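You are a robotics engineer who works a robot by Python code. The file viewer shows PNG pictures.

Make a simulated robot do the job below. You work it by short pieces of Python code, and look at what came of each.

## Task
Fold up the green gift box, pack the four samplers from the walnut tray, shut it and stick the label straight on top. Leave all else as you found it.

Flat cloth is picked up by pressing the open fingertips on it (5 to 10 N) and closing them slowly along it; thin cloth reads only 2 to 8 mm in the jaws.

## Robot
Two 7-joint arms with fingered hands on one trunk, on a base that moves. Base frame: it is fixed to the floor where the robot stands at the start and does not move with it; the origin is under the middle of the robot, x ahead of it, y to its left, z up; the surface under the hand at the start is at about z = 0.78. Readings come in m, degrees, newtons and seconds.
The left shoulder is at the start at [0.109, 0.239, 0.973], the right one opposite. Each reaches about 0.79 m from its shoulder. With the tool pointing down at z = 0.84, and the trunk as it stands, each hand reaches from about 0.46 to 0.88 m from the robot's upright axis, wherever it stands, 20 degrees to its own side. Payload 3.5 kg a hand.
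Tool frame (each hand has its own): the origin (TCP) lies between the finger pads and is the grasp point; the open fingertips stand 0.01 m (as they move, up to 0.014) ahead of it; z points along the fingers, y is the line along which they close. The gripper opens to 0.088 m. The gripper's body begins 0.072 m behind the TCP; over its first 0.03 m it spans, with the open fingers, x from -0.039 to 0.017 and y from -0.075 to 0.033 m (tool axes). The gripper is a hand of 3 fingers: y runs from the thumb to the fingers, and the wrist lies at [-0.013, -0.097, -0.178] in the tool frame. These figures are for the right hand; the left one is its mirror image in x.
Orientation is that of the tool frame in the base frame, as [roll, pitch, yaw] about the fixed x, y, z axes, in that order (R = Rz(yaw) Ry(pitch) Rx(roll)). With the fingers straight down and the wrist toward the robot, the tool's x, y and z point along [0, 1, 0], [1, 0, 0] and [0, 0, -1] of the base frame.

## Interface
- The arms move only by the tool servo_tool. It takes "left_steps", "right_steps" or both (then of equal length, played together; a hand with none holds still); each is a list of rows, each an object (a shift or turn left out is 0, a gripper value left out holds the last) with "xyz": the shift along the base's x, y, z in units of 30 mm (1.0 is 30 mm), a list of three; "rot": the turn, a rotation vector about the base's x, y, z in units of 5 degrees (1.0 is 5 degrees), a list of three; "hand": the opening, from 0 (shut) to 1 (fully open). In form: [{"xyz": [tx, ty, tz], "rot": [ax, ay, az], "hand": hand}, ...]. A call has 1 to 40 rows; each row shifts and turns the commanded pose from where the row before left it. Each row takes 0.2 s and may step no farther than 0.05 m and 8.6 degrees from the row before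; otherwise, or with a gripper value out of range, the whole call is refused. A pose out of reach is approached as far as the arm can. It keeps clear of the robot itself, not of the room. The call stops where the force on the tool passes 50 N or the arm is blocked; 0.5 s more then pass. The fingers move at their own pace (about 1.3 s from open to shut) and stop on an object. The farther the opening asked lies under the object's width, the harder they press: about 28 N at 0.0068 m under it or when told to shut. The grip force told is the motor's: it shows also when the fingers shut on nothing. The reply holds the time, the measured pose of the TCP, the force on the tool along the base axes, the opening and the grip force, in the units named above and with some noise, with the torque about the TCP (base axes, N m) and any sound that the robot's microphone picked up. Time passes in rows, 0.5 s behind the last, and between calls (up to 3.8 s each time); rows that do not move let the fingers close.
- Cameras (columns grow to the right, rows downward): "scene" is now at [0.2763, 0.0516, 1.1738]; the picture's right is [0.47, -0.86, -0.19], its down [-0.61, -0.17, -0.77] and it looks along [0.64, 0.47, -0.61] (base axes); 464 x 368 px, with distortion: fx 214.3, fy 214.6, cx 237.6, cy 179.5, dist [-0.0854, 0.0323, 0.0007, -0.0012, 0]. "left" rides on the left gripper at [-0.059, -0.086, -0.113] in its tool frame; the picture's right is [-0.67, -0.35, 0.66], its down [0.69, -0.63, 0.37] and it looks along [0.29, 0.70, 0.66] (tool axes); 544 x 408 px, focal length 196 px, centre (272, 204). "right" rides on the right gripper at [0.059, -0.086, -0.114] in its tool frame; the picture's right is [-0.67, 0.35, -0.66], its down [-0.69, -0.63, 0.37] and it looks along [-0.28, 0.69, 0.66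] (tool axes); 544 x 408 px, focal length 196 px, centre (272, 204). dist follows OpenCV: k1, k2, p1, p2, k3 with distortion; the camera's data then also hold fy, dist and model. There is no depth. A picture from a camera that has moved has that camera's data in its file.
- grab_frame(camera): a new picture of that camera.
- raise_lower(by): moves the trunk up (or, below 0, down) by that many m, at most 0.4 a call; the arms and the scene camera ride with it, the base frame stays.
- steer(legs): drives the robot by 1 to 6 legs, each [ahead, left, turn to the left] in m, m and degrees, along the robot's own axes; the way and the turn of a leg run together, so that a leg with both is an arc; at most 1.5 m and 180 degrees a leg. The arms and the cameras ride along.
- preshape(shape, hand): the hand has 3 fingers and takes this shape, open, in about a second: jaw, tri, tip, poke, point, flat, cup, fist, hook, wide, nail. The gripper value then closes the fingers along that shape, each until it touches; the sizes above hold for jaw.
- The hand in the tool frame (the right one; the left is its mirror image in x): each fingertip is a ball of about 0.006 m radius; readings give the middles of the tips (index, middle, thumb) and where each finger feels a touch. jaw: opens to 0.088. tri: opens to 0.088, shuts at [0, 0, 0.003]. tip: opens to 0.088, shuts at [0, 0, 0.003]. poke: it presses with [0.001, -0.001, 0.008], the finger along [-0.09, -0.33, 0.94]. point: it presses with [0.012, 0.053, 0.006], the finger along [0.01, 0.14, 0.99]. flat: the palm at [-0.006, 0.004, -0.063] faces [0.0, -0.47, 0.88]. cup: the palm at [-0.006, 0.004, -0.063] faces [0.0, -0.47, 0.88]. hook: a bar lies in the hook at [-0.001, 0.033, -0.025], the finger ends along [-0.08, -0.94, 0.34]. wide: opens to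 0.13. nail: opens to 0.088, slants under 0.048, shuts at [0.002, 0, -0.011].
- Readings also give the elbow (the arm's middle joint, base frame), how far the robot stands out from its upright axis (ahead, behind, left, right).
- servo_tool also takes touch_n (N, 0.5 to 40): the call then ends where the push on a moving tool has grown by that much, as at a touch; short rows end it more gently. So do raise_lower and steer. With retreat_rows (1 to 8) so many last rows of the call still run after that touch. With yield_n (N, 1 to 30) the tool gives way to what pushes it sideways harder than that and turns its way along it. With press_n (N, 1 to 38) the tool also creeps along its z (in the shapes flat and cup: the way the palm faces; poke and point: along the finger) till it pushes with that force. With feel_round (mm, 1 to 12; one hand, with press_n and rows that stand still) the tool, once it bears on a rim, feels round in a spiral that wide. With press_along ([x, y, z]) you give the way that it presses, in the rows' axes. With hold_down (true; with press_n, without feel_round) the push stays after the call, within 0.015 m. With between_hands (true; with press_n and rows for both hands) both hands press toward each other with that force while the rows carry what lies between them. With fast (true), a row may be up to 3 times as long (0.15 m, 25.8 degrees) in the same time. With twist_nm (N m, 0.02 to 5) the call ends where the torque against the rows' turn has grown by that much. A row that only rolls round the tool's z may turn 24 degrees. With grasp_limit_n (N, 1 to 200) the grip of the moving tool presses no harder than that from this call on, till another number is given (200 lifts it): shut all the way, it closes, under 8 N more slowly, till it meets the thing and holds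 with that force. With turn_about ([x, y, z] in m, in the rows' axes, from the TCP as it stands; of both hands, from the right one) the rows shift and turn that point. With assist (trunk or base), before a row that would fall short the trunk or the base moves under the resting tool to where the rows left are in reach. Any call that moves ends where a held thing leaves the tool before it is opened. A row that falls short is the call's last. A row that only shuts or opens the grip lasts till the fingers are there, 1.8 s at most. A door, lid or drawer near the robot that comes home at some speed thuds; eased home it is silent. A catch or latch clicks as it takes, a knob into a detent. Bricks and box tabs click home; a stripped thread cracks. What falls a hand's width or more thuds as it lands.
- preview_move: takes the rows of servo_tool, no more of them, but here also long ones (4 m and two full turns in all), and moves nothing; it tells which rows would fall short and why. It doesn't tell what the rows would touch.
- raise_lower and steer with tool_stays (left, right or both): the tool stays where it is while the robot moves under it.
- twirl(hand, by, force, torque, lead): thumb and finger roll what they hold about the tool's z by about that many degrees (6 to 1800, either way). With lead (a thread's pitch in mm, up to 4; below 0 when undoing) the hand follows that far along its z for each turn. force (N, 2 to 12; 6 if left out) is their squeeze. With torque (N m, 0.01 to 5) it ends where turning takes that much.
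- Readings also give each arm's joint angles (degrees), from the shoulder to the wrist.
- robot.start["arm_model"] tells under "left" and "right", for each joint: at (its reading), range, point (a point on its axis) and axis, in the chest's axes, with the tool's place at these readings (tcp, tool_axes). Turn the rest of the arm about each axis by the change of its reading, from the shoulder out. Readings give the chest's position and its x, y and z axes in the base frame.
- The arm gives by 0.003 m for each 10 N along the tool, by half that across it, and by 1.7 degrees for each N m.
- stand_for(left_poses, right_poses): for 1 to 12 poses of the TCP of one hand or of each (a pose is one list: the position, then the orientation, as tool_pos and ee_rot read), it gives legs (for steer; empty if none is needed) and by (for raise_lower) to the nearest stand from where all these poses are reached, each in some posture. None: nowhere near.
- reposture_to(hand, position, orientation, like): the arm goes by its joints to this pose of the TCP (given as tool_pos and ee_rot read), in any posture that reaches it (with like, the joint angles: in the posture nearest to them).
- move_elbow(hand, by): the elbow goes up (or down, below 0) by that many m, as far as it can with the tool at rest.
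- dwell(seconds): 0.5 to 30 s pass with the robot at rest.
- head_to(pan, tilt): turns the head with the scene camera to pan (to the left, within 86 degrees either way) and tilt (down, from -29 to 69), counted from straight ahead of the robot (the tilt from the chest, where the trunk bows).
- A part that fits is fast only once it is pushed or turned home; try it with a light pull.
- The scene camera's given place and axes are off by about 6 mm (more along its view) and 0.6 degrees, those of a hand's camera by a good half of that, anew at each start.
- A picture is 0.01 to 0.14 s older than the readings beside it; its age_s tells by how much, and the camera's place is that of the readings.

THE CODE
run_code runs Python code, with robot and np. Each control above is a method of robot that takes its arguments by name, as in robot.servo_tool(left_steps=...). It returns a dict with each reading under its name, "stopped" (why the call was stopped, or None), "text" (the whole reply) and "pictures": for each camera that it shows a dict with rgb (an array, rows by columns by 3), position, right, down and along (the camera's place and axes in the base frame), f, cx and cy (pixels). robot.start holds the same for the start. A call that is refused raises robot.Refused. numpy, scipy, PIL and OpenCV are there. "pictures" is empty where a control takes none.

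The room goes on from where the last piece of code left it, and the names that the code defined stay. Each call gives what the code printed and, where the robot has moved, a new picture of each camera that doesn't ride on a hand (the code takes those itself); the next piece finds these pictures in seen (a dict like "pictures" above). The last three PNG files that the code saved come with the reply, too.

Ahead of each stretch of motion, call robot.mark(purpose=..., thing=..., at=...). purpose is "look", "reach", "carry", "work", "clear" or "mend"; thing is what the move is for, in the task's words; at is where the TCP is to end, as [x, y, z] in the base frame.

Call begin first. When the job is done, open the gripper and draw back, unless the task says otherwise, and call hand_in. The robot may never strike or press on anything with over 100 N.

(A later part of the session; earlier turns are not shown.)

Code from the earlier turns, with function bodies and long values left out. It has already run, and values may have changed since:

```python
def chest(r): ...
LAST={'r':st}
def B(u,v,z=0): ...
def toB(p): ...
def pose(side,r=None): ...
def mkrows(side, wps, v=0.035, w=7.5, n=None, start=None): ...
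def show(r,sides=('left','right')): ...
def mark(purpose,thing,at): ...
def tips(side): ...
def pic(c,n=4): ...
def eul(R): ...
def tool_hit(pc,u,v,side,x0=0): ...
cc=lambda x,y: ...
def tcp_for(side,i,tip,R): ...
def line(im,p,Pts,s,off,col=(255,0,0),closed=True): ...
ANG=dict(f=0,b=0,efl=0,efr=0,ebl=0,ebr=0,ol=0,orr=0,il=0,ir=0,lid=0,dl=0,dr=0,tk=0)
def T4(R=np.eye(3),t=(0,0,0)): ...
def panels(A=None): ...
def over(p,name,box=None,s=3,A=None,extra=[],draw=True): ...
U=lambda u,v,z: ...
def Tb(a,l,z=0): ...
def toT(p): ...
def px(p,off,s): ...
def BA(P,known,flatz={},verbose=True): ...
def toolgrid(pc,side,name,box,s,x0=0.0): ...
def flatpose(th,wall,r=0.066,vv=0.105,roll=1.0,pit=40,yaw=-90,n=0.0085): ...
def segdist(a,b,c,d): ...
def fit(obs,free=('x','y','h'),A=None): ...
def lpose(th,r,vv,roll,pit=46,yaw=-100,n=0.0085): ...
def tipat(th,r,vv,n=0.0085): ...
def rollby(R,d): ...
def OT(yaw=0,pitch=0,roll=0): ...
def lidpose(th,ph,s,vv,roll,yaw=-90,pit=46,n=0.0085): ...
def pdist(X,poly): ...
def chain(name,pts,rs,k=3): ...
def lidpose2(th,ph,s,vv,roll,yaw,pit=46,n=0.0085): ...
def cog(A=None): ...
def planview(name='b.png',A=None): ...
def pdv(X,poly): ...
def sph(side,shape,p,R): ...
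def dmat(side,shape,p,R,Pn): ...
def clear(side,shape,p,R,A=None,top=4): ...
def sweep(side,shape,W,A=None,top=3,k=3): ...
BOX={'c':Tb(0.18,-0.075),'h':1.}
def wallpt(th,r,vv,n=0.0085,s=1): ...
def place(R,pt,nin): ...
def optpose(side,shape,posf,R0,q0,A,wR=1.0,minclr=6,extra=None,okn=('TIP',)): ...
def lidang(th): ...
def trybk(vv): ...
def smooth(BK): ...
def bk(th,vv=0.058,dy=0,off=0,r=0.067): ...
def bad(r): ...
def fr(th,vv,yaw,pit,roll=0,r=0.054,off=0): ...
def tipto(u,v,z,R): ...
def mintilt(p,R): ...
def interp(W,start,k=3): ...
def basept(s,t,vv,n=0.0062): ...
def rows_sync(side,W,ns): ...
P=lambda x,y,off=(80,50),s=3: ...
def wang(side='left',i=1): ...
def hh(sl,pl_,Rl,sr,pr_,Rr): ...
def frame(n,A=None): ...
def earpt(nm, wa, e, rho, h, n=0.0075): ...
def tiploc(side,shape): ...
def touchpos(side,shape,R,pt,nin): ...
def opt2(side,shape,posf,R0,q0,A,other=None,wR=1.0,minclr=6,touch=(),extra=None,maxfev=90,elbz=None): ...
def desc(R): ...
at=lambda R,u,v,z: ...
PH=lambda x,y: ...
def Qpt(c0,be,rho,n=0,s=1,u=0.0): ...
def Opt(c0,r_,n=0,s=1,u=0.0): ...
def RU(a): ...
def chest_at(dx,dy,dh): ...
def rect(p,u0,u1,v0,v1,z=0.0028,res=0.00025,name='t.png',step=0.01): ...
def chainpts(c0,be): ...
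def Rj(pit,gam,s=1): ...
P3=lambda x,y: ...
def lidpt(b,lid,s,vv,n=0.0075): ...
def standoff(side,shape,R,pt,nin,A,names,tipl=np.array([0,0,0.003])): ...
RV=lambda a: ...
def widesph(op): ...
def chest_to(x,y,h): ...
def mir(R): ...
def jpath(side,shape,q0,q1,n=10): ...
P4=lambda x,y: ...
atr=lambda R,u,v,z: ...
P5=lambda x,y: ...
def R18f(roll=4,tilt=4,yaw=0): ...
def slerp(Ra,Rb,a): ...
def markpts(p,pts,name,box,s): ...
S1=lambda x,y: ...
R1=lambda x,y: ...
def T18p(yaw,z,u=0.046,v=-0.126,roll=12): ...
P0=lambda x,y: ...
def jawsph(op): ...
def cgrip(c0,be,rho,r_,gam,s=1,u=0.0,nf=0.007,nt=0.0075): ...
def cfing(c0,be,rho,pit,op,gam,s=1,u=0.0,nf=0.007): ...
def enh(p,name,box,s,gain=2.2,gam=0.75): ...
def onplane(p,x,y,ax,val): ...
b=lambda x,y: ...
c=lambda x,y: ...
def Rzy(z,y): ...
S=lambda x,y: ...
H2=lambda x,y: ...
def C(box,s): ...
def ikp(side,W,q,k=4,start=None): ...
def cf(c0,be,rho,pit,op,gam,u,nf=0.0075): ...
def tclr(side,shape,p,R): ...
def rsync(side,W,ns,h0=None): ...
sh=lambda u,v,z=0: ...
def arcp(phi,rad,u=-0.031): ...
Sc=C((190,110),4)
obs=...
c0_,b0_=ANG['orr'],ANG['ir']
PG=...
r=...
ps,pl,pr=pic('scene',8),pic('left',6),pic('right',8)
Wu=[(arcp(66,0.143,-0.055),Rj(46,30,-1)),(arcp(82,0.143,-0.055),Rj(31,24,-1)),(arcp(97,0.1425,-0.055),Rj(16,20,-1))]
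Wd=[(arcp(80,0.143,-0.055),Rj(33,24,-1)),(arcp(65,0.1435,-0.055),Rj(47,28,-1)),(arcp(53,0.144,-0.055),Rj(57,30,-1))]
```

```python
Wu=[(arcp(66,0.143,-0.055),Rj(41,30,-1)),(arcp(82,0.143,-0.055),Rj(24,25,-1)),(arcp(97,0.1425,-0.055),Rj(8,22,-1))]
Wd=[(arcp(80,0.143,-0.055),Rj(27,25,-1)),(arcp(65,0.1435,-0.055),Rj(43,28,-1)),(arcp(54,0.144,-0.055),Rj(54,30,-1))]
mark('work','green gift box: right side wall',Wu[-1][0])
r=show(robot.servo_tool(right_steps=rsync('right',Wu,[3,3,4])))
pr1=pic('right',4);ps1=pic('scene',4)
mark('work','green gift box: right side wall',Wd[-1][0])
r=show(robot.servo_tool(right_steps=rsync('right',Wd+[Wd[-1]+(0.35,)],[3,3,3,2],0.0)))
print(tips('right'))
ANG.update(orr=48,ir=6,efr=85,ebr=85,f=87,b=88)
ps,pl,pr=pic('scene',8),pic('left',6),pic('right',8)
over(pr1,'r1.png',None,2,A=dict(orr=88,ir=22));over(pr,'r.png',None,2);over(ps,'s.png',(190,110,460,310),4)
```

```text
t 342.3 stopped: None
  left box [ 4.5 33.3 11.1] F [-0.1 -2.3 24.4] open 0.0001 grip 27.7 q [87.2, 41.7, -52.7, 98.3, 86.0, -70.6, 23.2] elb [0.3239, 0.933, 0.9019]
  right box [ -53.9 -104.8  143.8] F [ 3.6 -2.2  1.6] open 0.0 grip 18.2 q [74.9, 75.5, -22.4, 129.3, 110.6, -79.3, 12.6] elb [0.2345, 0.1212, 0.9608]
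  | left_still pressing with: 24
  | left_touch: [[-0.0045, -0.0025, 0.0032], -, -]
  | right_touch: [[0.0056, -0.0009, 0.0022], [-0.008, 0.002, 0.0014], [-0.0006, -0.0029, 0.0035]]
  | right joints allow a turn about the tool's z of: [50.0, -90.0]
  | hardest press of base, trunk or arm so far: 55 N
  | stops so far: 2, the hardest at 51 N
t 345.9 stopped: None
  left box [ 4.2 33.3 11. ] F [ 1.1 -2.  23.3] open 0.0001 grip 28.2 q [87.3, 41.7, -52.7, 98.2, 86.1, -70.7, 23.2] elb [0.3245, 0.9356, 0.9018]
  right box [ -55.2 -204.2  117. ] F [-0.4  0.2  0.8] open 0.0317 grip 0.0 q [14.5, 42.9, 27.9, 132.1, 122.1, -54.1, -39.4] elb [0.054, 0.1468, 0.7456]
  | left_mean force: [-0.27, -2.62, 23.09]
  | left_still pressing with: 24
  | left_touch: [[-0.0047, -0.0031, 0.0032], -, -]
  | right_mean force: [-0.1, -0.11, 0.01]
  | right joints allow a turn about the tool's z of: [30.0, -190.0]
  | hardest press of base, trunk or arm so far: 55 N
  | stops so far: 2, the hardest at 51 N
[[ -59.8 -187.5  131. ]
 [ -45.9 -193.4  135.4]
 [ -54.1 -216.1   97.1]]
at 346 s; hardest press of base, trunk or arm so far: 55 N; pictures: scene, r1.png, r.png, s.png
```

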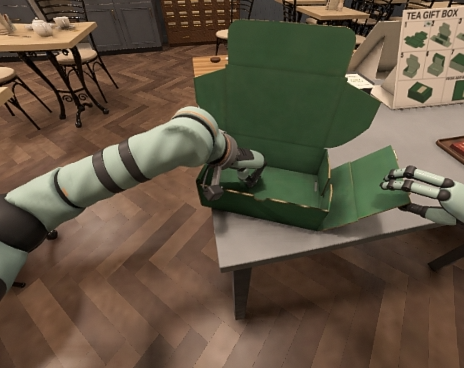

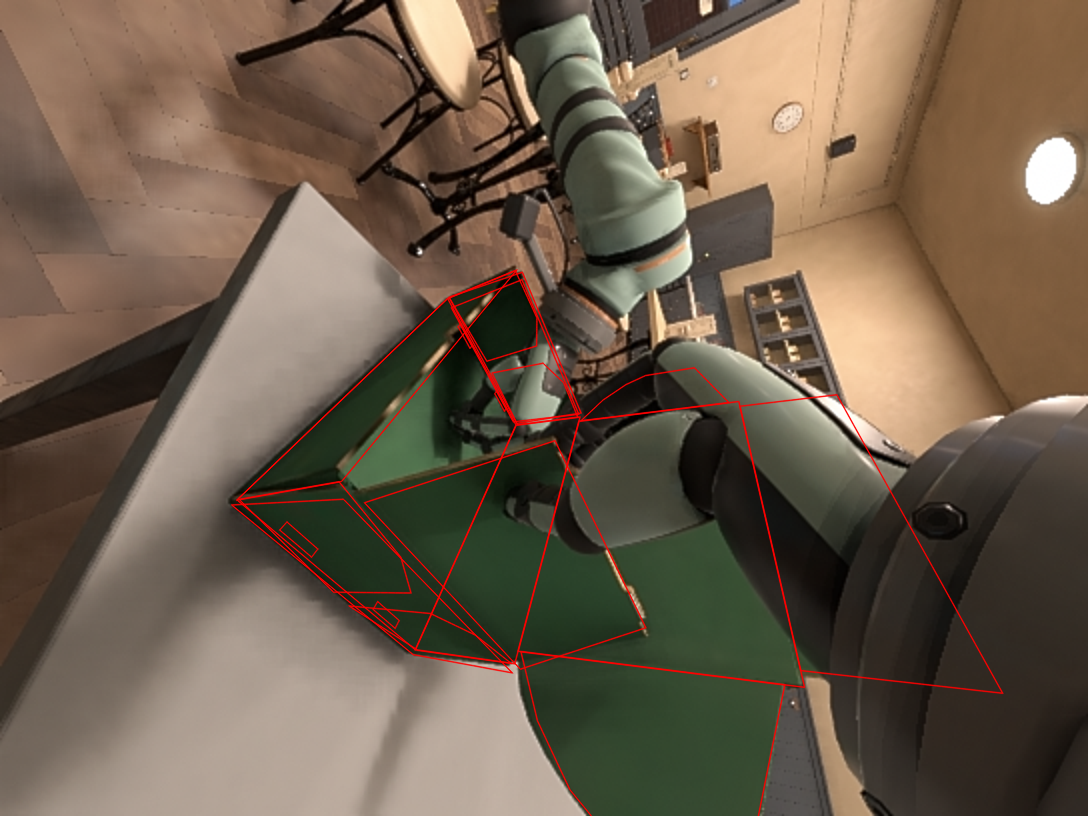

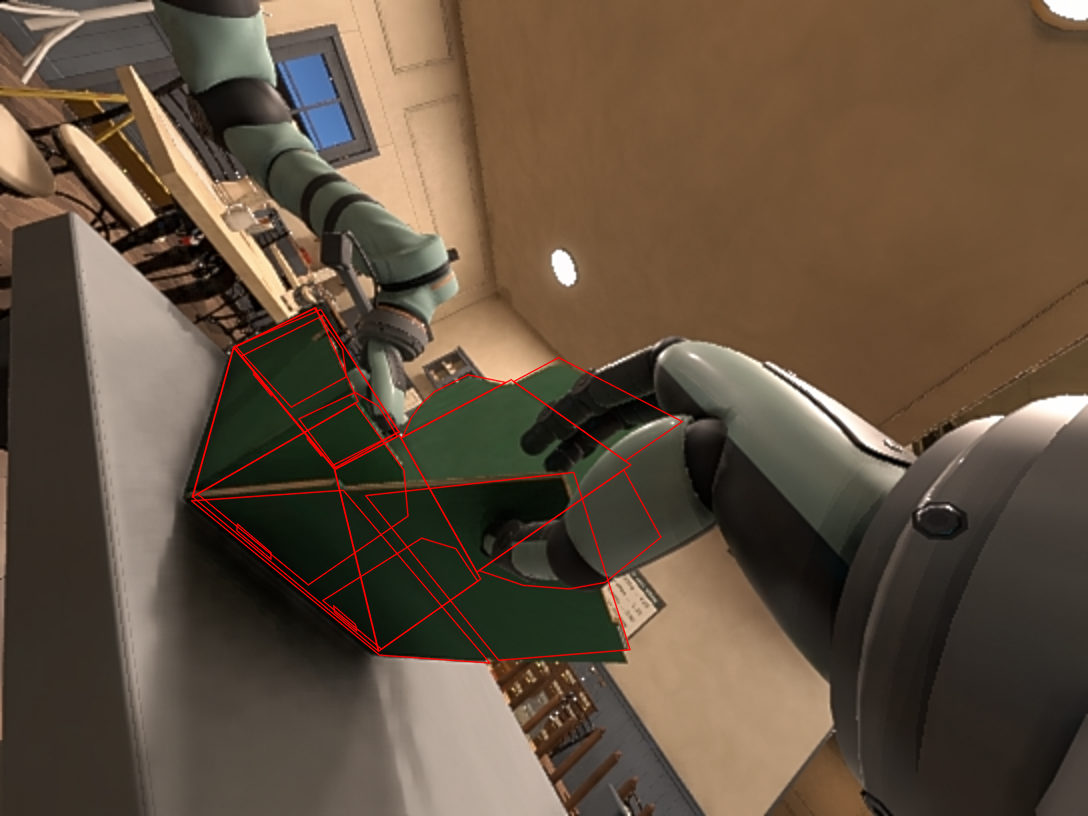

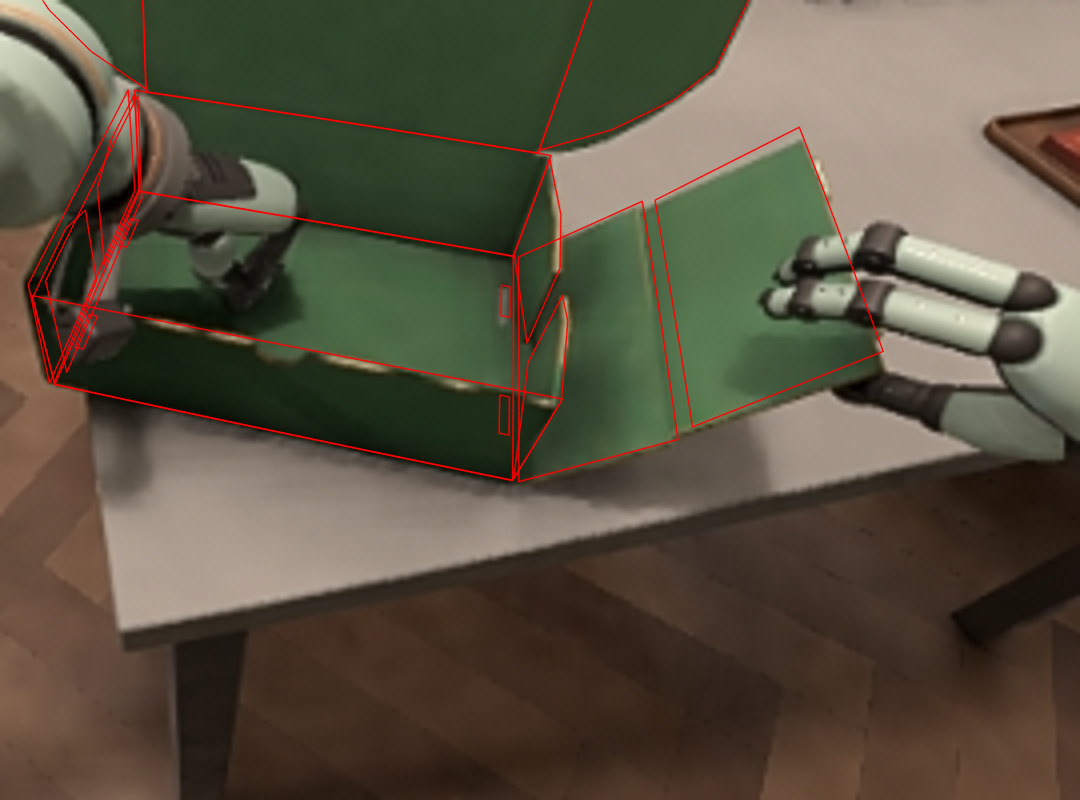

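```python
ANG.update(orr=47.5,ir=2); A0=dict(ANG)
RG=[(Qpt(47.5,2,0.108,0.004,-1,-0.058),Rj(62,31,-1),0.3),(Qpt(47.5,2,0.096,0.036,-1,-0.05),Rj(74,32,-1),0.3),cf(47.5,2,0.054,78,0.35,32,-0.03,0.011)]
for w in RG: print(np.round(toB(w[0])*1000),clear('right',w[2],w[0],w[1],A0,3),tclr('right',w[2],w[0],w[1]))
for i in range(2): print(i,clear('right',0.3,(RG[i][0]+RG[i+1][0])/2,slerp(RG[i][1],RG[i+1][1],.5),A0,2))
CG=[((65,16),cf(65,16,0.053,70,0.5,30,-0.02)),((82,32),cf(82,32,0.053,59,0.7,29,-0.012))]
for c_,b_,rho,r_,g_ in [(89,55,0.052,0.066,27),(90,75,0.054,0.064,26),(90,92,0.056,0.064,25)]:
    x=cgrip(c_,b_,rho,r_,g_,-1,-0.004); CG.append(((c_,b_),x[:3])); print(round(x[3]),round(x[2],2))
for (c_,b_),w in CG: print(c_,b_,np.round(toB(w[0])*1000),clear('right',w[2],w[0],w[1],dict(orr=c_,ir=b_),5),hh(0.0,*pose('left'),w[2],w[0],w[1]))
q=ikp('right',[w[:2] for w in RG]+[w[:2] for _,w in CG],np.array(LAST['r']['right_joint angles']))
```

```text
[ -58. -252.  144.] thbTIP-ir:24 thb0-ir:29 idxTIP-ir:30 thbTIP-table:120
[ -50. -268.  114.] idxTIP-ir:25 idx0-ir:29 midTIP-ir:32 thb0-table:88
[ -33. -228.   78.] idxTIP-ir:3 idx0-ir:4 idx1-ir:5 flange-table:47
0 idxTIP-ir:23 idx0-ir:28
1 idxTIP-ir:8 idx0-ir:9
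48 0.69
33 0.7
19 0.69
65 16 [ -23. -183.  105.] idxTIP-ir:-1 idx0-ir:1 midTIP-ir:5 idx1-ir:7 mid0-ir:7 idxroot~idxTIP:172
82 32 [ -15. -137.  107.] idxTIP-ir:-2 idx0-ir:2 midTIP-ir:4 mid0-ir:8 idx1-ir:10 idxroot~idxTIP:121
89 55 [  -7. -107.   96.] idxTIP-ir:-3 thbTIP-efr:0 thbTIP-or:1 idx0-ir:2 midTIP-ir:3 idxroot~idxTIP:83
90 75 [ -7. -98.  87.] idxTIP-ir:-3 thbTIP-efr:-1 thbTIP-or:1 thb0-efr:1 idx0-ir:2 idxroot~idxTIP:64
90 92 [ -7. -95.  80.] idxTIP-ir:-3 thbTIP-efr:-1 thb0-efr:0 thbTIP-or:1 thb0-or:2 idxroot~idxTIP:54
    right [ -58. -252.  144.] [ 13  40  37 128 134 -58 -43] e0.000 elb [-0.38 -0.41 -0.04] wr [-0.16 -0.46  0.13]
    right [ -50. -268.  114.] [ 13  27  37 122 143 -63 -54] e0.000 elb [-0.38 -0.36 -0.08] wr [-0.16 -0.47  0.07]
    right [ -33. -228.   78.] [ 16  18  30 118 140 -63 -61] e0.000 elb [-0.36 -0.31 -0.1 ] wr [-0.12 -0.43  0.02]
    right [ -23. -183.  105.] [ 21  26  23 123 125 -55 -51] e0.000 elb [-0.33 -0.35 -0.09] wr [-0.09 -0.41  0.07]
    right [ -15. -137.  107.] [ 27  35  14 125 108 -51 -39] e0.000 elb [-0.3  -0.39 -0.06] wr [-0.07 -0.38  0.11]
    right [  -7. -107.   96.] [ 34  41   7 124  99 -54 -28] e0.000 elb [-0.27 -0.41 -0.04] wr [-0.04 -0.35  0.13]
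    right [ -7. -98.  87.] [ 42  51  -1 124  94 -63 -14] e0.000 elb [-0.24 -0.45  0.01] wr [-0.03 -0.33  0.17]
    right [ -7. -95.  80.] [ 52  58 -10 123  94 -73  -4] e0.000 elb [-0.21 -0.46  0.06] wr [-0.01 -0.31  0.21]
at 346 s; hardest press of base, trunk or arm so far: 55 N; pictures: none, as the robot has not moved
```

```python
mark('reach','green gift box: right side wall',RG[-1][0])
r=show(robot.servo_tool(right_steps=rsync('right',RG,[3,2,3])),('right',))
W=[w for _,w in CG]
mark('work','green gift box: right side wall',W[-1][0])
r=show(robot.servo_tool(right_steps=rsync('right',W,[4,4,3,3,3])))
print(tips('right'))
ANG.update(orr=89,ir=92,efr=89,ebr=89)
ps,pl,pr=pic('scene',8),pic('left',6),pic('right',8)
over(pr,'r.png',None,2);over(ps,'s.png',(190,110,460,310),4);over(pl,'l.png',(160,0,420,200),4,draw=False)
```

```text
t 347.9 stopped: None
  right box [ -33.  -226.6   77.5] F [-0.9  0.9  1.7] open 0.0293 grip 0.0 q [16.1, 17.7, 30.2, 119.1, 140.2, -63.3, -60.7] elb [0.0421, 0.2591, 0.6757]
  | left_still pressing with: 24
  | left_touch: [[-0.0044, -0.0024, 0.0021], -, -]
  | right joints allow a turn about the tool's z of: [40.0, -200.0]
  | hardest press of base, trunk or arm so far: 55 N
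  | stops so far: 2, the hardest at 51 N
t 350.9 stopped: stopped in row 14 (right hand): the held thing left the tool; the commanded pose is now the measured one
  left box [ 3.4 34.   9.5] F [ 0.2 -1.5 27.8] open 0.0001 grip 27.8 q [87.3, 41.6, -52.6, 98.0, 86.1, -70.6, 22.9] elb [0.325, 0.937, 0.8984]
  right box [ -18.8 -106.8  112.3] F [-6.8 -2.5  9.9] open 0.0645 grip 0.0 q [39.2, 51.9, 3.9, 127.8, 95.4, -58.4, -12.8] elb [0.1702, 0.1475, 0.7896]
  | left_still pressing with: 24
  | left_touch: [[-0.005, -0.0032, 0.0021], -, -]
  | right_touch: [[0.0066, 0.021, -0.0604], -, [0.0009, -0.0368, 0.0048]]
  | right joints allow a turn about the tool's z of: [70.0, -240.0]
  | hardest press of base, trunk or arm so far: 55 N
  | stops so far: 2, the hardest at 51 N
  | stopped in row 14 (right hand): the held thing left the tool; the commanded pose is now the measured one
[[ -21.2  -71.9  133.7]
 [  -8.2  -79.7  135.7]
 [ -18.3 -137.9   85.2]]
at 351 s; hardest press of base, trunk or arm so far: 55 N; pictures: scene, r.png, s.png, l.png
```

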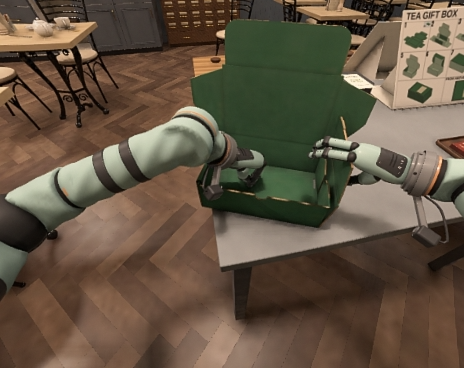

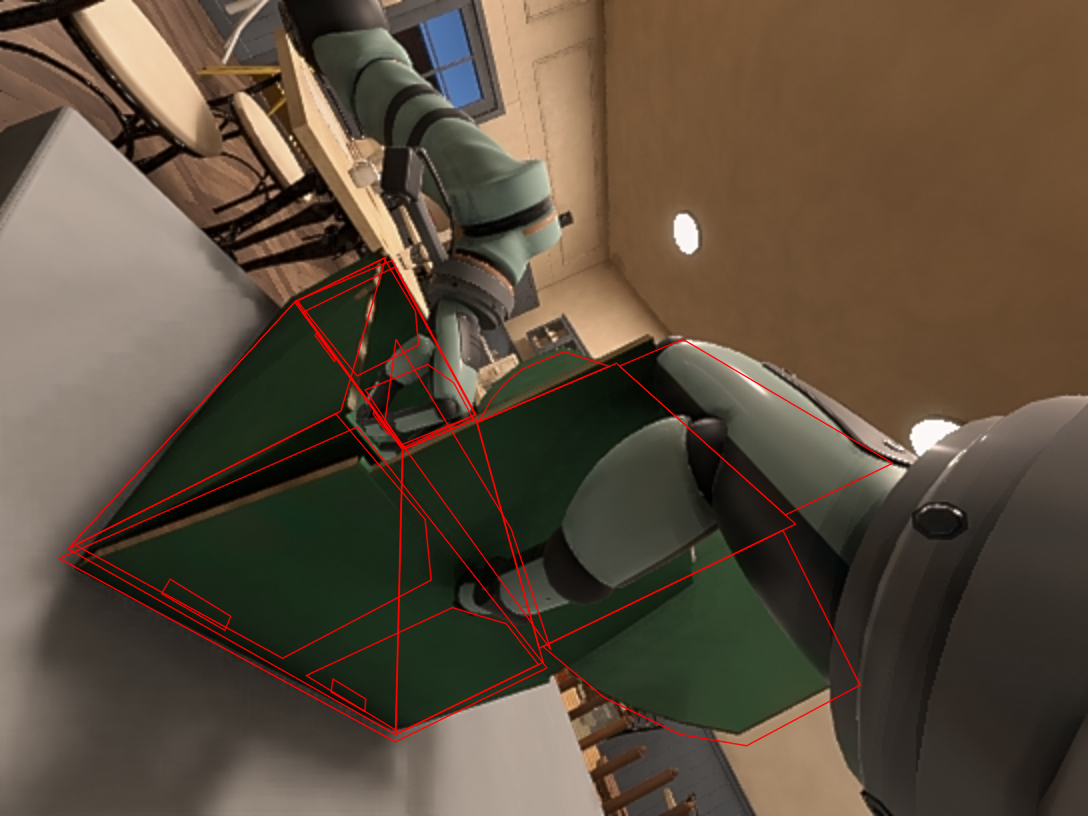

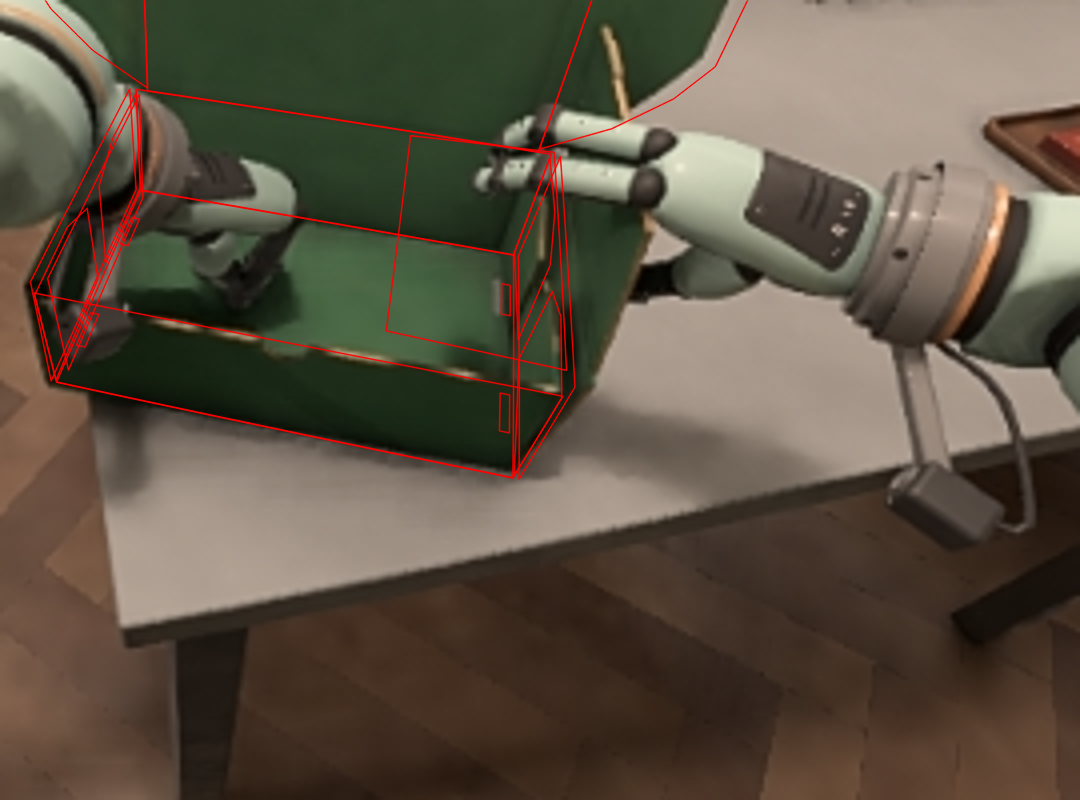

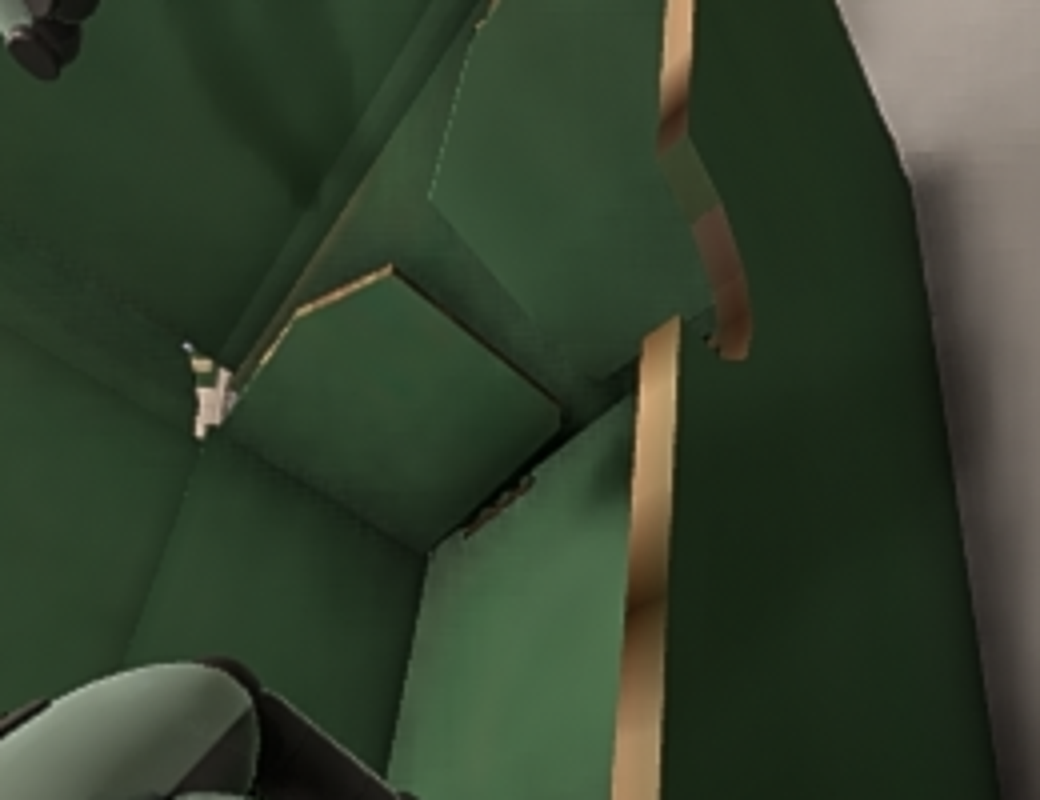

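```python
Sc=C((190,110),4)
obs=[(ps,*Sc(27,286),'ol',1),(ps,*Sc(50,383),'ol',0),(ps,*Sc(512,478),'base',0),(ps,*Sc(558,393),'f',1),(ps,*Sc(593,386),'or',1),(ps,*Sc(604,27),'ir',2),(ps,*Sc(650,232),'ir',1),(ps,*Sc(702,60),'dr',3),
(pr,*H2(82,565),'or',0),(pr,*H2(360,458),'or',1),(pr,*H2(650,338),'ir',1),(pr,*H2(396,732),'or',3),(pr,*H2(555,678),'or',2),(pr,*H2(284,308),'ol',0),(pr,*H2(385,255),'ol',1),(pr,*H2(347,405),'f',1)]
ANG.update(orr=80,ir=0)
fit(obs,('x','y','h','orr','ir','f','b'))
print(tips('right'),desc(pose('right')[1]))
ch_=chest(LAST['r'])
def th(u,v,z,pit,op,gam):
    R=Rj(pit,gam,-1); return (B(u,v,z)-R@[0,-(0.044*op+0.006),0.002],R,op)
SO=[th(-0.018,-0.141,0.122,45,0.62,29),th(-0.014,-0.135,0.147,70,0.47,35),th(-0.010,-0.131,0.146,92,0.36,41),th(-0.008,-0.1305,0.100,89,0.36,41)]
for w,A in zip(SO,[dict(orr=76,ir=10),dict(orr=77,ir=22),dict(orr=80,ir=22),dict(orr=86,ir=10)]): print(np.round(toB(w[0])*1000),clear('right',w[2],w[0],w[1],A,5),tclr('right',w[2],w[0],w[1]))
q=ikp('right',[w[:2] for w in SO],np.array(LAST['r']['right_joint angles']))
```

```text
{'x': 498.5, 'y': 552.8, 'h': -11.6, 'orr': 82.3, 'ir': 13.5, 'f': 84.6, 'b': 88.9} res [0.5 0.8 2.2 0.5 0.9 0.9 1.7 0.  2.2 0.5 0.8 1.8 2.7 7.2 2.2 4.3]
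[[ -24.1  -74.4  133.7]
 [ -11.3  -82.5  135.7]
 [ -23.  -140.4   85.2]] z[ 0.46  0.54 -0.7 ] y[0.04 0.78 0.63]
[ -19. -119.  147.] thb0-ir:-6 thbTIP-ir:-4 thb1-ir:-0 thb2-ir:12 thbroot-ir:24 thbTIP-table:115
[ -15. -127.  173.] thbTIP-ir:-1 thb0-ir:4 thb1-ir:13 idxTIP-ir:31 midTIP-ir:32 wrist-table:94
[ -11. -133.  168.] thbTIP-ir:2 thb0-ir:6 thb1-ir:13 idxTIP-ir:24 idx0-ir:27 wrist-table:36
[  -9. -132.  122.] thbTIP-ir:-2 idxTIP-ir:-1 thb0-ir:3 idx0-ir:3 midTIP-ir:8 wrist-table:13
    right [ -19. -119.  147.] [ 39  51   8 127 100 -56 -17] e0.000 elb [-0.25 -0.45  0.01] wr [-0.05 -0.36  0.19]
    right [ -15. -127.  173.] [ 33  31  14 128  98 -42 -31] e0.000 elb [-0.27 -0.37 -0.07] wr [-0.06 -0.35  0.13]
    right [ -11. -133.  168.] [ 29   8  15 127 108 -34 -56] e0.000 elb [-0.28 -0.26 -0.11] wr [-0.06 -0.32  0.07]
    right [  -9. -132.  122.] [ 25   5  17 122 117 -42 -67] e0.000 elb [-0.3  -0.24 -0.12] wr [-0.06 -0.32  0.03]
at 351 s; hardest press of base, trunk or arm so far: 55 N; pictures: none, as the robot has not moved
```

```python
SO=[th(-0.021,-0.142,0.122,45,0.62,29),th(-0.015,-0.136,0.147,70,0.47,35),th(-0.010,-0.134,0.147,92,0.36,41),th(-0.010,-0.134,0.128,92,0.36,42),th(-0.008,-0.1325,0.102,87,0.36,42)]
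mark('mend','green gift box: right side wall',SO[-1][0])
r=show(robot.servo_tool(right_steps=rsync('right',SO,[4,4,4,3,3])))
print(tips('right'))
ANG.update(orr=85,ir=10)
ps,pl,pr=pic('scene',8),pic('left',6),pic('right',8)
over(pr,'r.png',None,2);over(ps,'s.png',(190,90,460,290),4)
```

```text
t 355.0 stopped: None
  left box [ 3.6 30.5  9.4] F [ 1.3 -2.2 23.9] open 0.0001 grip 27.6 q [87.2, 41.8, -52.7, 98.5, 86.0, -70.7, 23.3] elb [0.3236, 0.9371, 0.9005]
  right box [  -4.5 -131.7  119. ] F [-0.   0.1 -0.2] open 0.0327 grip 0.3 q [23.2, 13.4, 11.2, 122.8, 124.0, -31.4, -76.2] elb [0.0761, 0.2947, 0.6689]
  | left_still pressing with: 24
  | left_touch: [[-0.005, -0.0029, 0.0018], -, -]
  | right_touch: [[0.0076, 0.0231, 0.0106], -, -]
  | right joints allow a turn about the tool's z of: [90.0, -210.0]
  | hardest press of base, trunk or arm so far: 55 N
  | stops so far: 2, the hardest at 51 N
[[  -5.9 -125.3  140.1]
 [   4.6 -134.1  141.2]
 [  -2.9 -132.4   95.5]]
at 355 s; hardest press of base, trunk or arm so far: 55 N; pictures: scene, r.png, s.png
```

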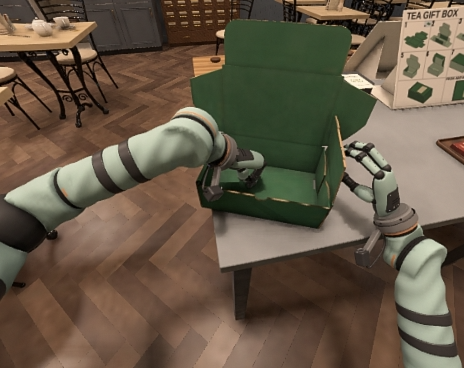

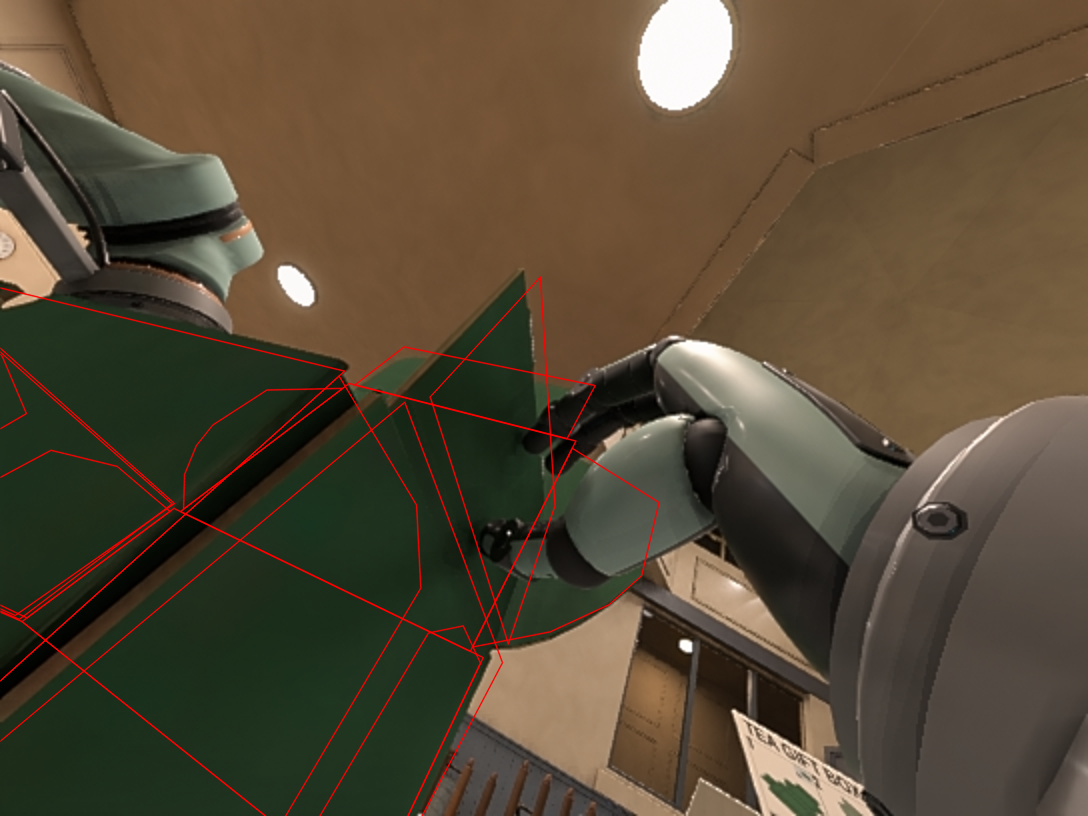

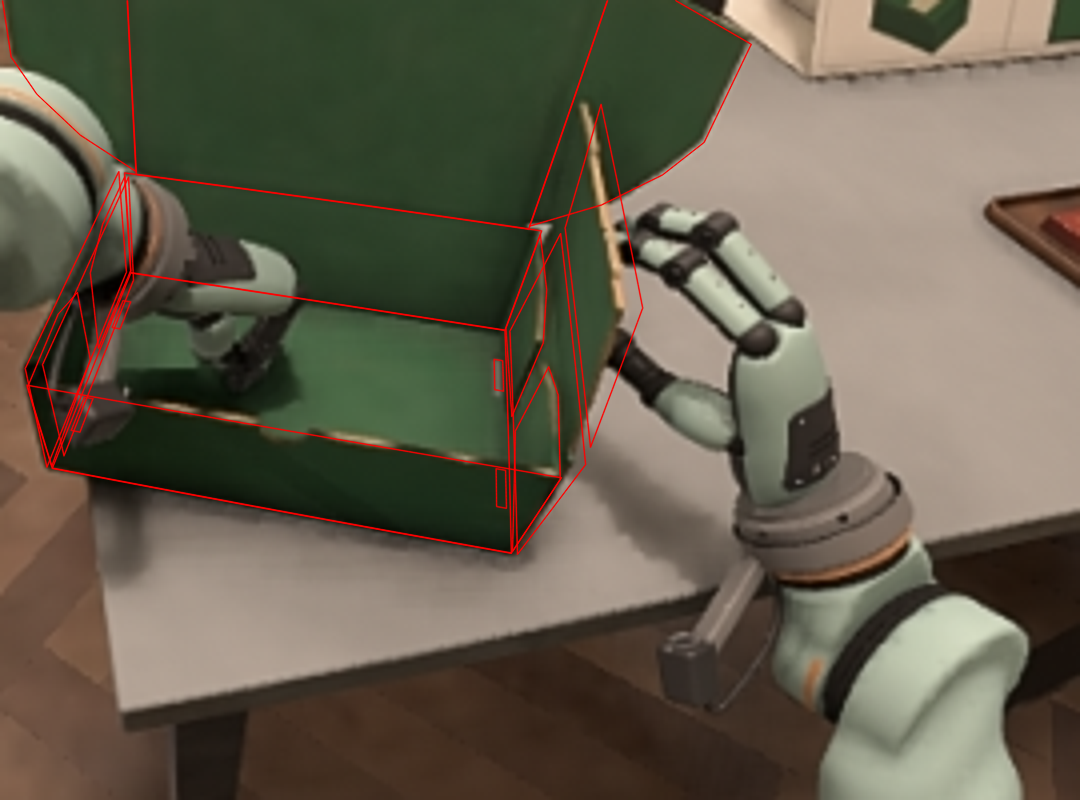

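```python
CG=[((90,30),cf(90,30,0.052,68,0.52,34,-0.006))]
for c_,b_,rho,r_,g_ in [(90,55,0.052,0.066,28),(90,75,0.054,0.064,26),(90,90,0.056,0.064,25)]:
    x=cgrip(c_,b_,rho,r_,g_,-1,-0.002); CG.append(((c_,b_),x[:3]))
for (c_,b_),w in CG: print(c_,b_,np.round(toB(w[0])*1000),clear('right',w[2],w[0],w[1],dict(orr=c_,ir=b_),5),hh(0.0,*pose('left'),w[2],w[0],w[1]))
W=[w for _,w in CG]
mark('work','green gift box: right inner wall',W[-1][0])
r=show(robot.servo_tool(right_steps=rsync('right',W,[5,5,4,3])))
print(tips('right'))
ANG.update(orr=90,ir=90,efr=90,ebr=90)
ps,pl,pr=pic('scene',8),pic('left',6),pic('right',8)
over(pr,'r.png',None,2);over(ps,'s.png',(190,90,460,290),4);over(pl,'l.png',(160,0,420,200),4,draw=False)
```

```text
90 30 [  -9. -112.  109.] thbTIP-or:-6 idxTIP-ir:-3 thb0-or:-2 thbTIP-ir:-1 thb0-ir:1 idxroot~idxTIP:103
90 55 [  -5. -105.   96.] idxTIP-ir:-3 thbTIP-or:0 idx0-ir:1 midTIP-ir:3 thb0-or:4 idxroot~idxTIP:79
90 75 [ -5. -98.  87.] idxTIP-ir:-3 thbTIP-or:1 idx0-ir:2 thb0-or:3 midTIP-ir:3 idxroot~idxTIP:61
90 90 [ -5. -95.  81.] idxTIP-ir:-3 thbTIP-or:1 thb0-or:2 idx0-ir:2 midTIP-ir:3 idxroot~idxTIP:52
t 358.9 stopped: None
  left box [ 3.2 30.8  9.5] F [ 2.5 -6.6 22.4] open 0.0001 grip 27.6 q [87.3, 41.6, -52.7, 98.4, 85.8, -70.6, 23.3] elb [0.326, 0.9343, 0.8968]
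  right box [ -6.4 -92.   88.1] F [ 0.2 14.3 19.1] open 0.0519 grip 0.0 q [59.6, 73.7, -23.6, 122.9, 97.7, -51.3, -10.2] elb [0.2139, 0.1084, 0.913]
  | left_still pressing with: 24
  | left_touch: [[-0.0049, -0.0031, 0.0019], -, -]
  | right_touch: [-, -, [-0.0006, -0.0214, 0.0047]]
  | right joints allow a turn about the tool's z of: [110.0, -240.0]
  | hardest press of base, trunk or arm so far: 55 N
  | stops so far: 2, the hardest at 51 N
[[ -10.3  -55.6   96.5]
 [   2.8  -58.6  101.7]
 [  -1.9 -107.2   83.1]]
at 360 s; hardest press of base, trunk or arm so far: 55 N; pictures: scene, r.png, s.png, l.png
```

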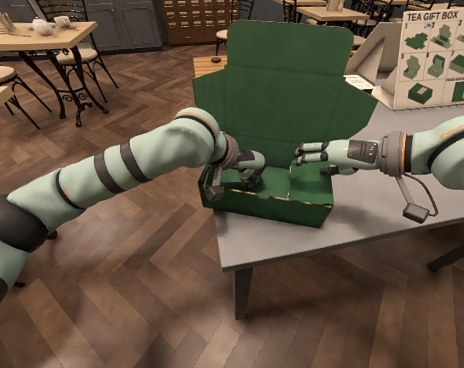

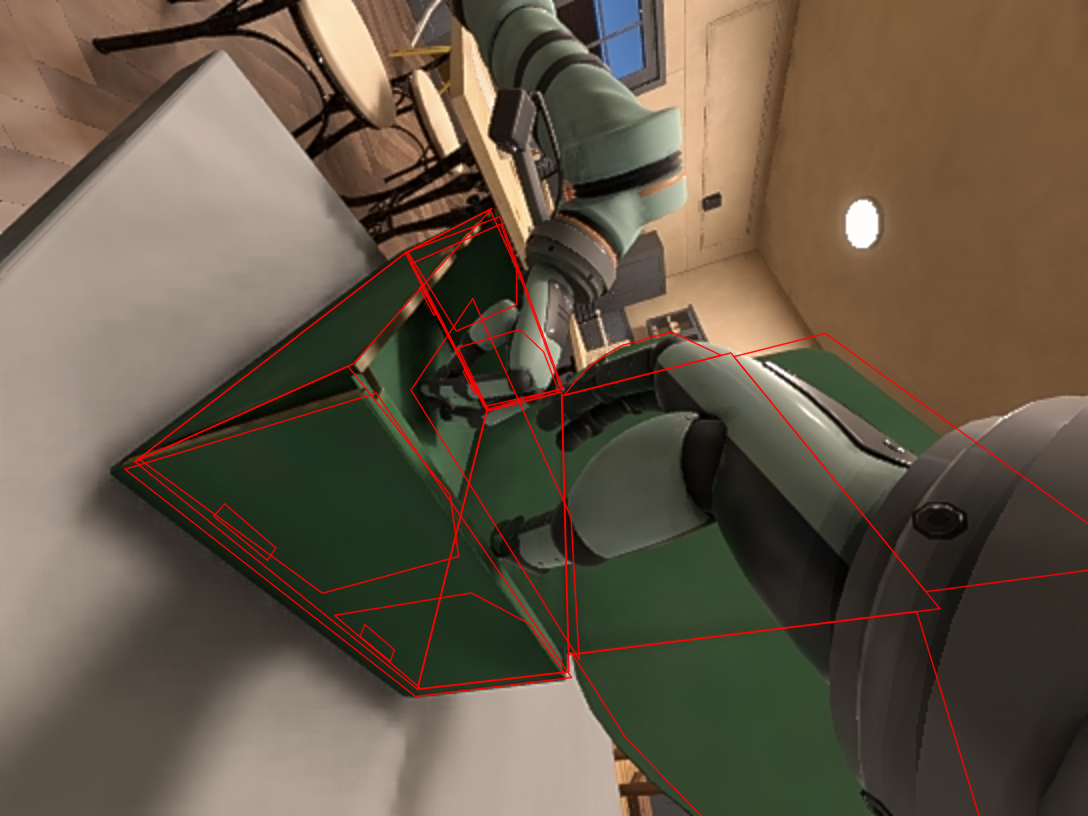

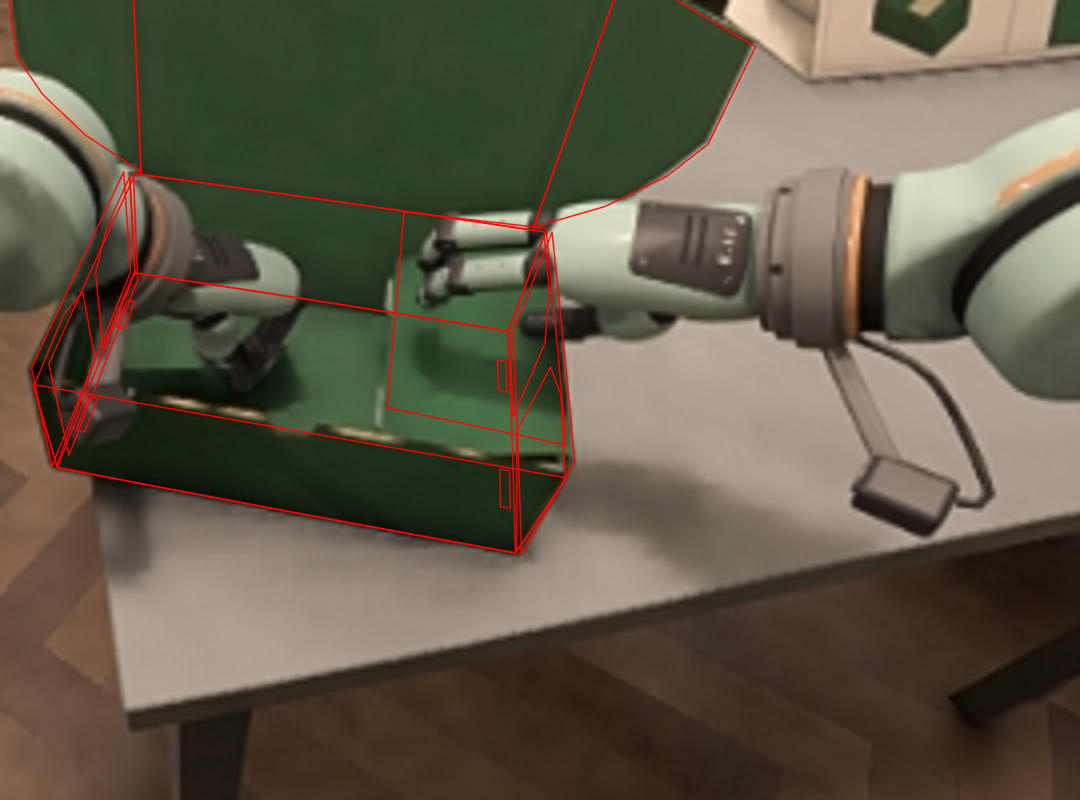

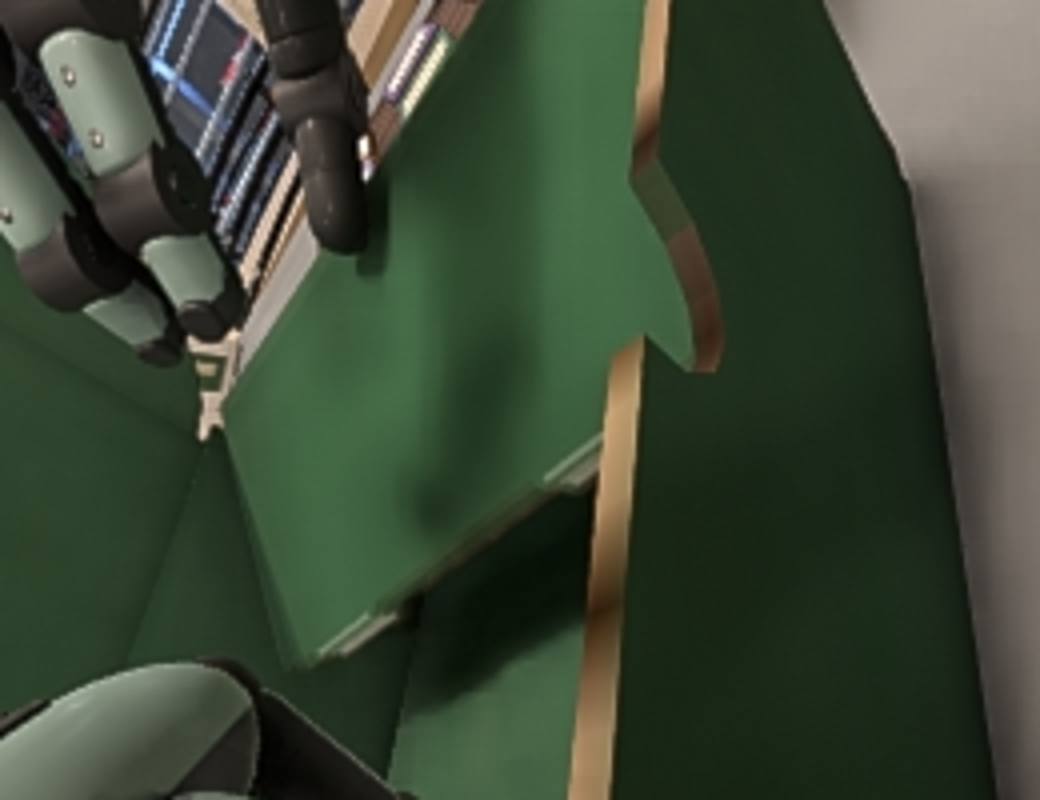

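```python
def rsync(side,W,ns,h0=None,start=None):
    st_=start or pose(side); h0=min(1,LAST['r'][side+'_opening']/0.088) if h0 is None else h0; out=[]
    for w,n in zip(W,ns):
        rws=mkrows(side,[w[:2]],n=n,start=st_)
        if len(w)>2 and w[2] is not None:
            for i,x in enumerate(rws): x['hand']=float(np.clip(h0+(w[2]-h0)*(i+1)/n,0,1))
            h0=w[2]
        out+=rws; st_=w[:2]
    return out
cmd=W[-1]
BOX['c']=B(0,-0.002,0)
x=cgrip(90,100,0.054,0.062,24,-1,-0.002,nt=0.008)
RC=[(B(-0.004,-0.094,0.099),Rj(0,24,-1),0.7),(B(-0.004,-0.103,0.098),Rj(0,24,-1),0.82),(B(-0.004,-0.101,0.081),Rj(16,24,-1),0.8),x[:3]]
for w,A in zip(RC,[dict(orr=88,ir=92)]*3+[dict(orr=90,ir=100)]): print(np.round(toB(w[0])*1000),round(w[2],2),clear('right',w[2],w[0],w[1],A,6),hh(0.0,*pose('left'),w[2],w[0],w[1]))
print(clear('right',0.81,(RC[1][0]+RC[2][0])/2,slerp(RC[1][1],RC[2][1],.5),dict(orr=88,ir=92),4))
ch_=chest(LAST['r']);q=ikp('right',[w[:2] for w in RC],np.array(LAST['r']['right_joint angles']))
```

```text
[ -4. -94.  99.] 0.7 idxTIP-ir:2 idx0-ir:7 midTIP-ir:8 thbTIP-ir:9 thbTIP-or:11 mid0-ir:13 idxroot~idxTIP:54
[  -4. -103.   98.] 0.82 idxTIP-ir:1 idx0-ir:6 midTIP-ir:7 mid0-ir:12 idx1-ir:15 thbTIP-or:19 idxroot~idxTIP:57
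[  -4. -101.   81.] 0.8 idxTIP-ir:-4 idx0-ir:1 midTIP-ir:1 mid0-ir:6 thb0-or:10 idx1-ir:10 idxroot~idxTIP:55
[ -5. -96.  75.] 0.66 idxTIP-ir:-3 thbTIP-or:1 thb0-or:2 idx0-ir:2 midTIP-ir:3 thb1-or:3 idxroot~idxTIP:55
idxTIP-ir:-1 idx0-ir:3 midTIP-ir:4 mid0-ir:9
    right [ -4. -94.  99.] [ 82  72 -38 118 105 -77   2] e0.000 elb [-0.17 -0.47  0.18] wr [ 0.02 -0.27  0.27]
    right [  -4. -103.   98.] [ 80  74 -38 119 106 -76   0] e0.000 elb [-0.17 -0.48  0.18] wr [ 0.01 -0.28  0.27]
    right [  -4. -101.   81.] [ 62  75 -27 121 100 -55 -10] e0.000 elb [-0.22 -0.49  0.14] wr [-0.   -0.31  0.22]
    right [ -5. -96.  75.] [ 64  74 -29 121  98 -56  -9] e0.000 elb [-0.21 -0.49  0.14] wr [ 0.   -0.31  0.21]
at 360 s; hardest press of base, trunk or arm so far: 55 N; pictures: none, as the robot has not moved
```

```python
mark('mend','green gift box: right inner wall',RC[-1][0])
r=show(robot.servo_tool(right_steps=rsync('right',RC+[RC[-1]],[3,3,3,3,1],h0=0.69,start=cmd[:2])))
print(tips('right'))
ANG.update(orr=90,ir=100)
ps,pl,pr=pic('scene',8),pic('left',6),pic('right',8)
over(pr,'r.png',None,2);over(ps,'s.png',(190,90,460,290),4);over(pl,'l.png',(160,0,420,200),4,draw=False)
```

```text
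t 362.6 stopped: None
  left box [ 3.9 32.   9.9] F [ 4.5 -0.4 21.9] open 0.0001 grip 28.1 q [87.1, 41.5, -52.8, 97.6, 85.9, -70.4, 22.6] elb [0.3235, 0.9333, 0.9016]
  right box [ -11.2 -101.8   84.7] F [-11.  -12.7  25. ] open 0.0585 grip 0.1 q [66.7, 75.4, -29.5, 122.7, 98.9, -59.8, -4.5] elb [0.2242, 0.1118, 0.936]
  | left_still pressing with: 24
  | left_touch: [[-0.0052, -0.0037, 0.001], -, -]
  | right_touch: [-, -, [-0.0049, -0.0489, 0.0075]]
  | right joints allow a turn about the tool's z of: [100.0, -240.0]
  | hardest press of base, trunk or arm so far: 55 N
  | stops so far: 2, the hardest at 51 N
[[ -13.   -74.1   84.8]
 [  -1.5  -72.4   93.2]
 [  -5.5 -145.9   76.9]]
at 363 s; hardest press of base, trunk or arm so far: 55 N; pictures: scene, r.png, s.png, l.png
```

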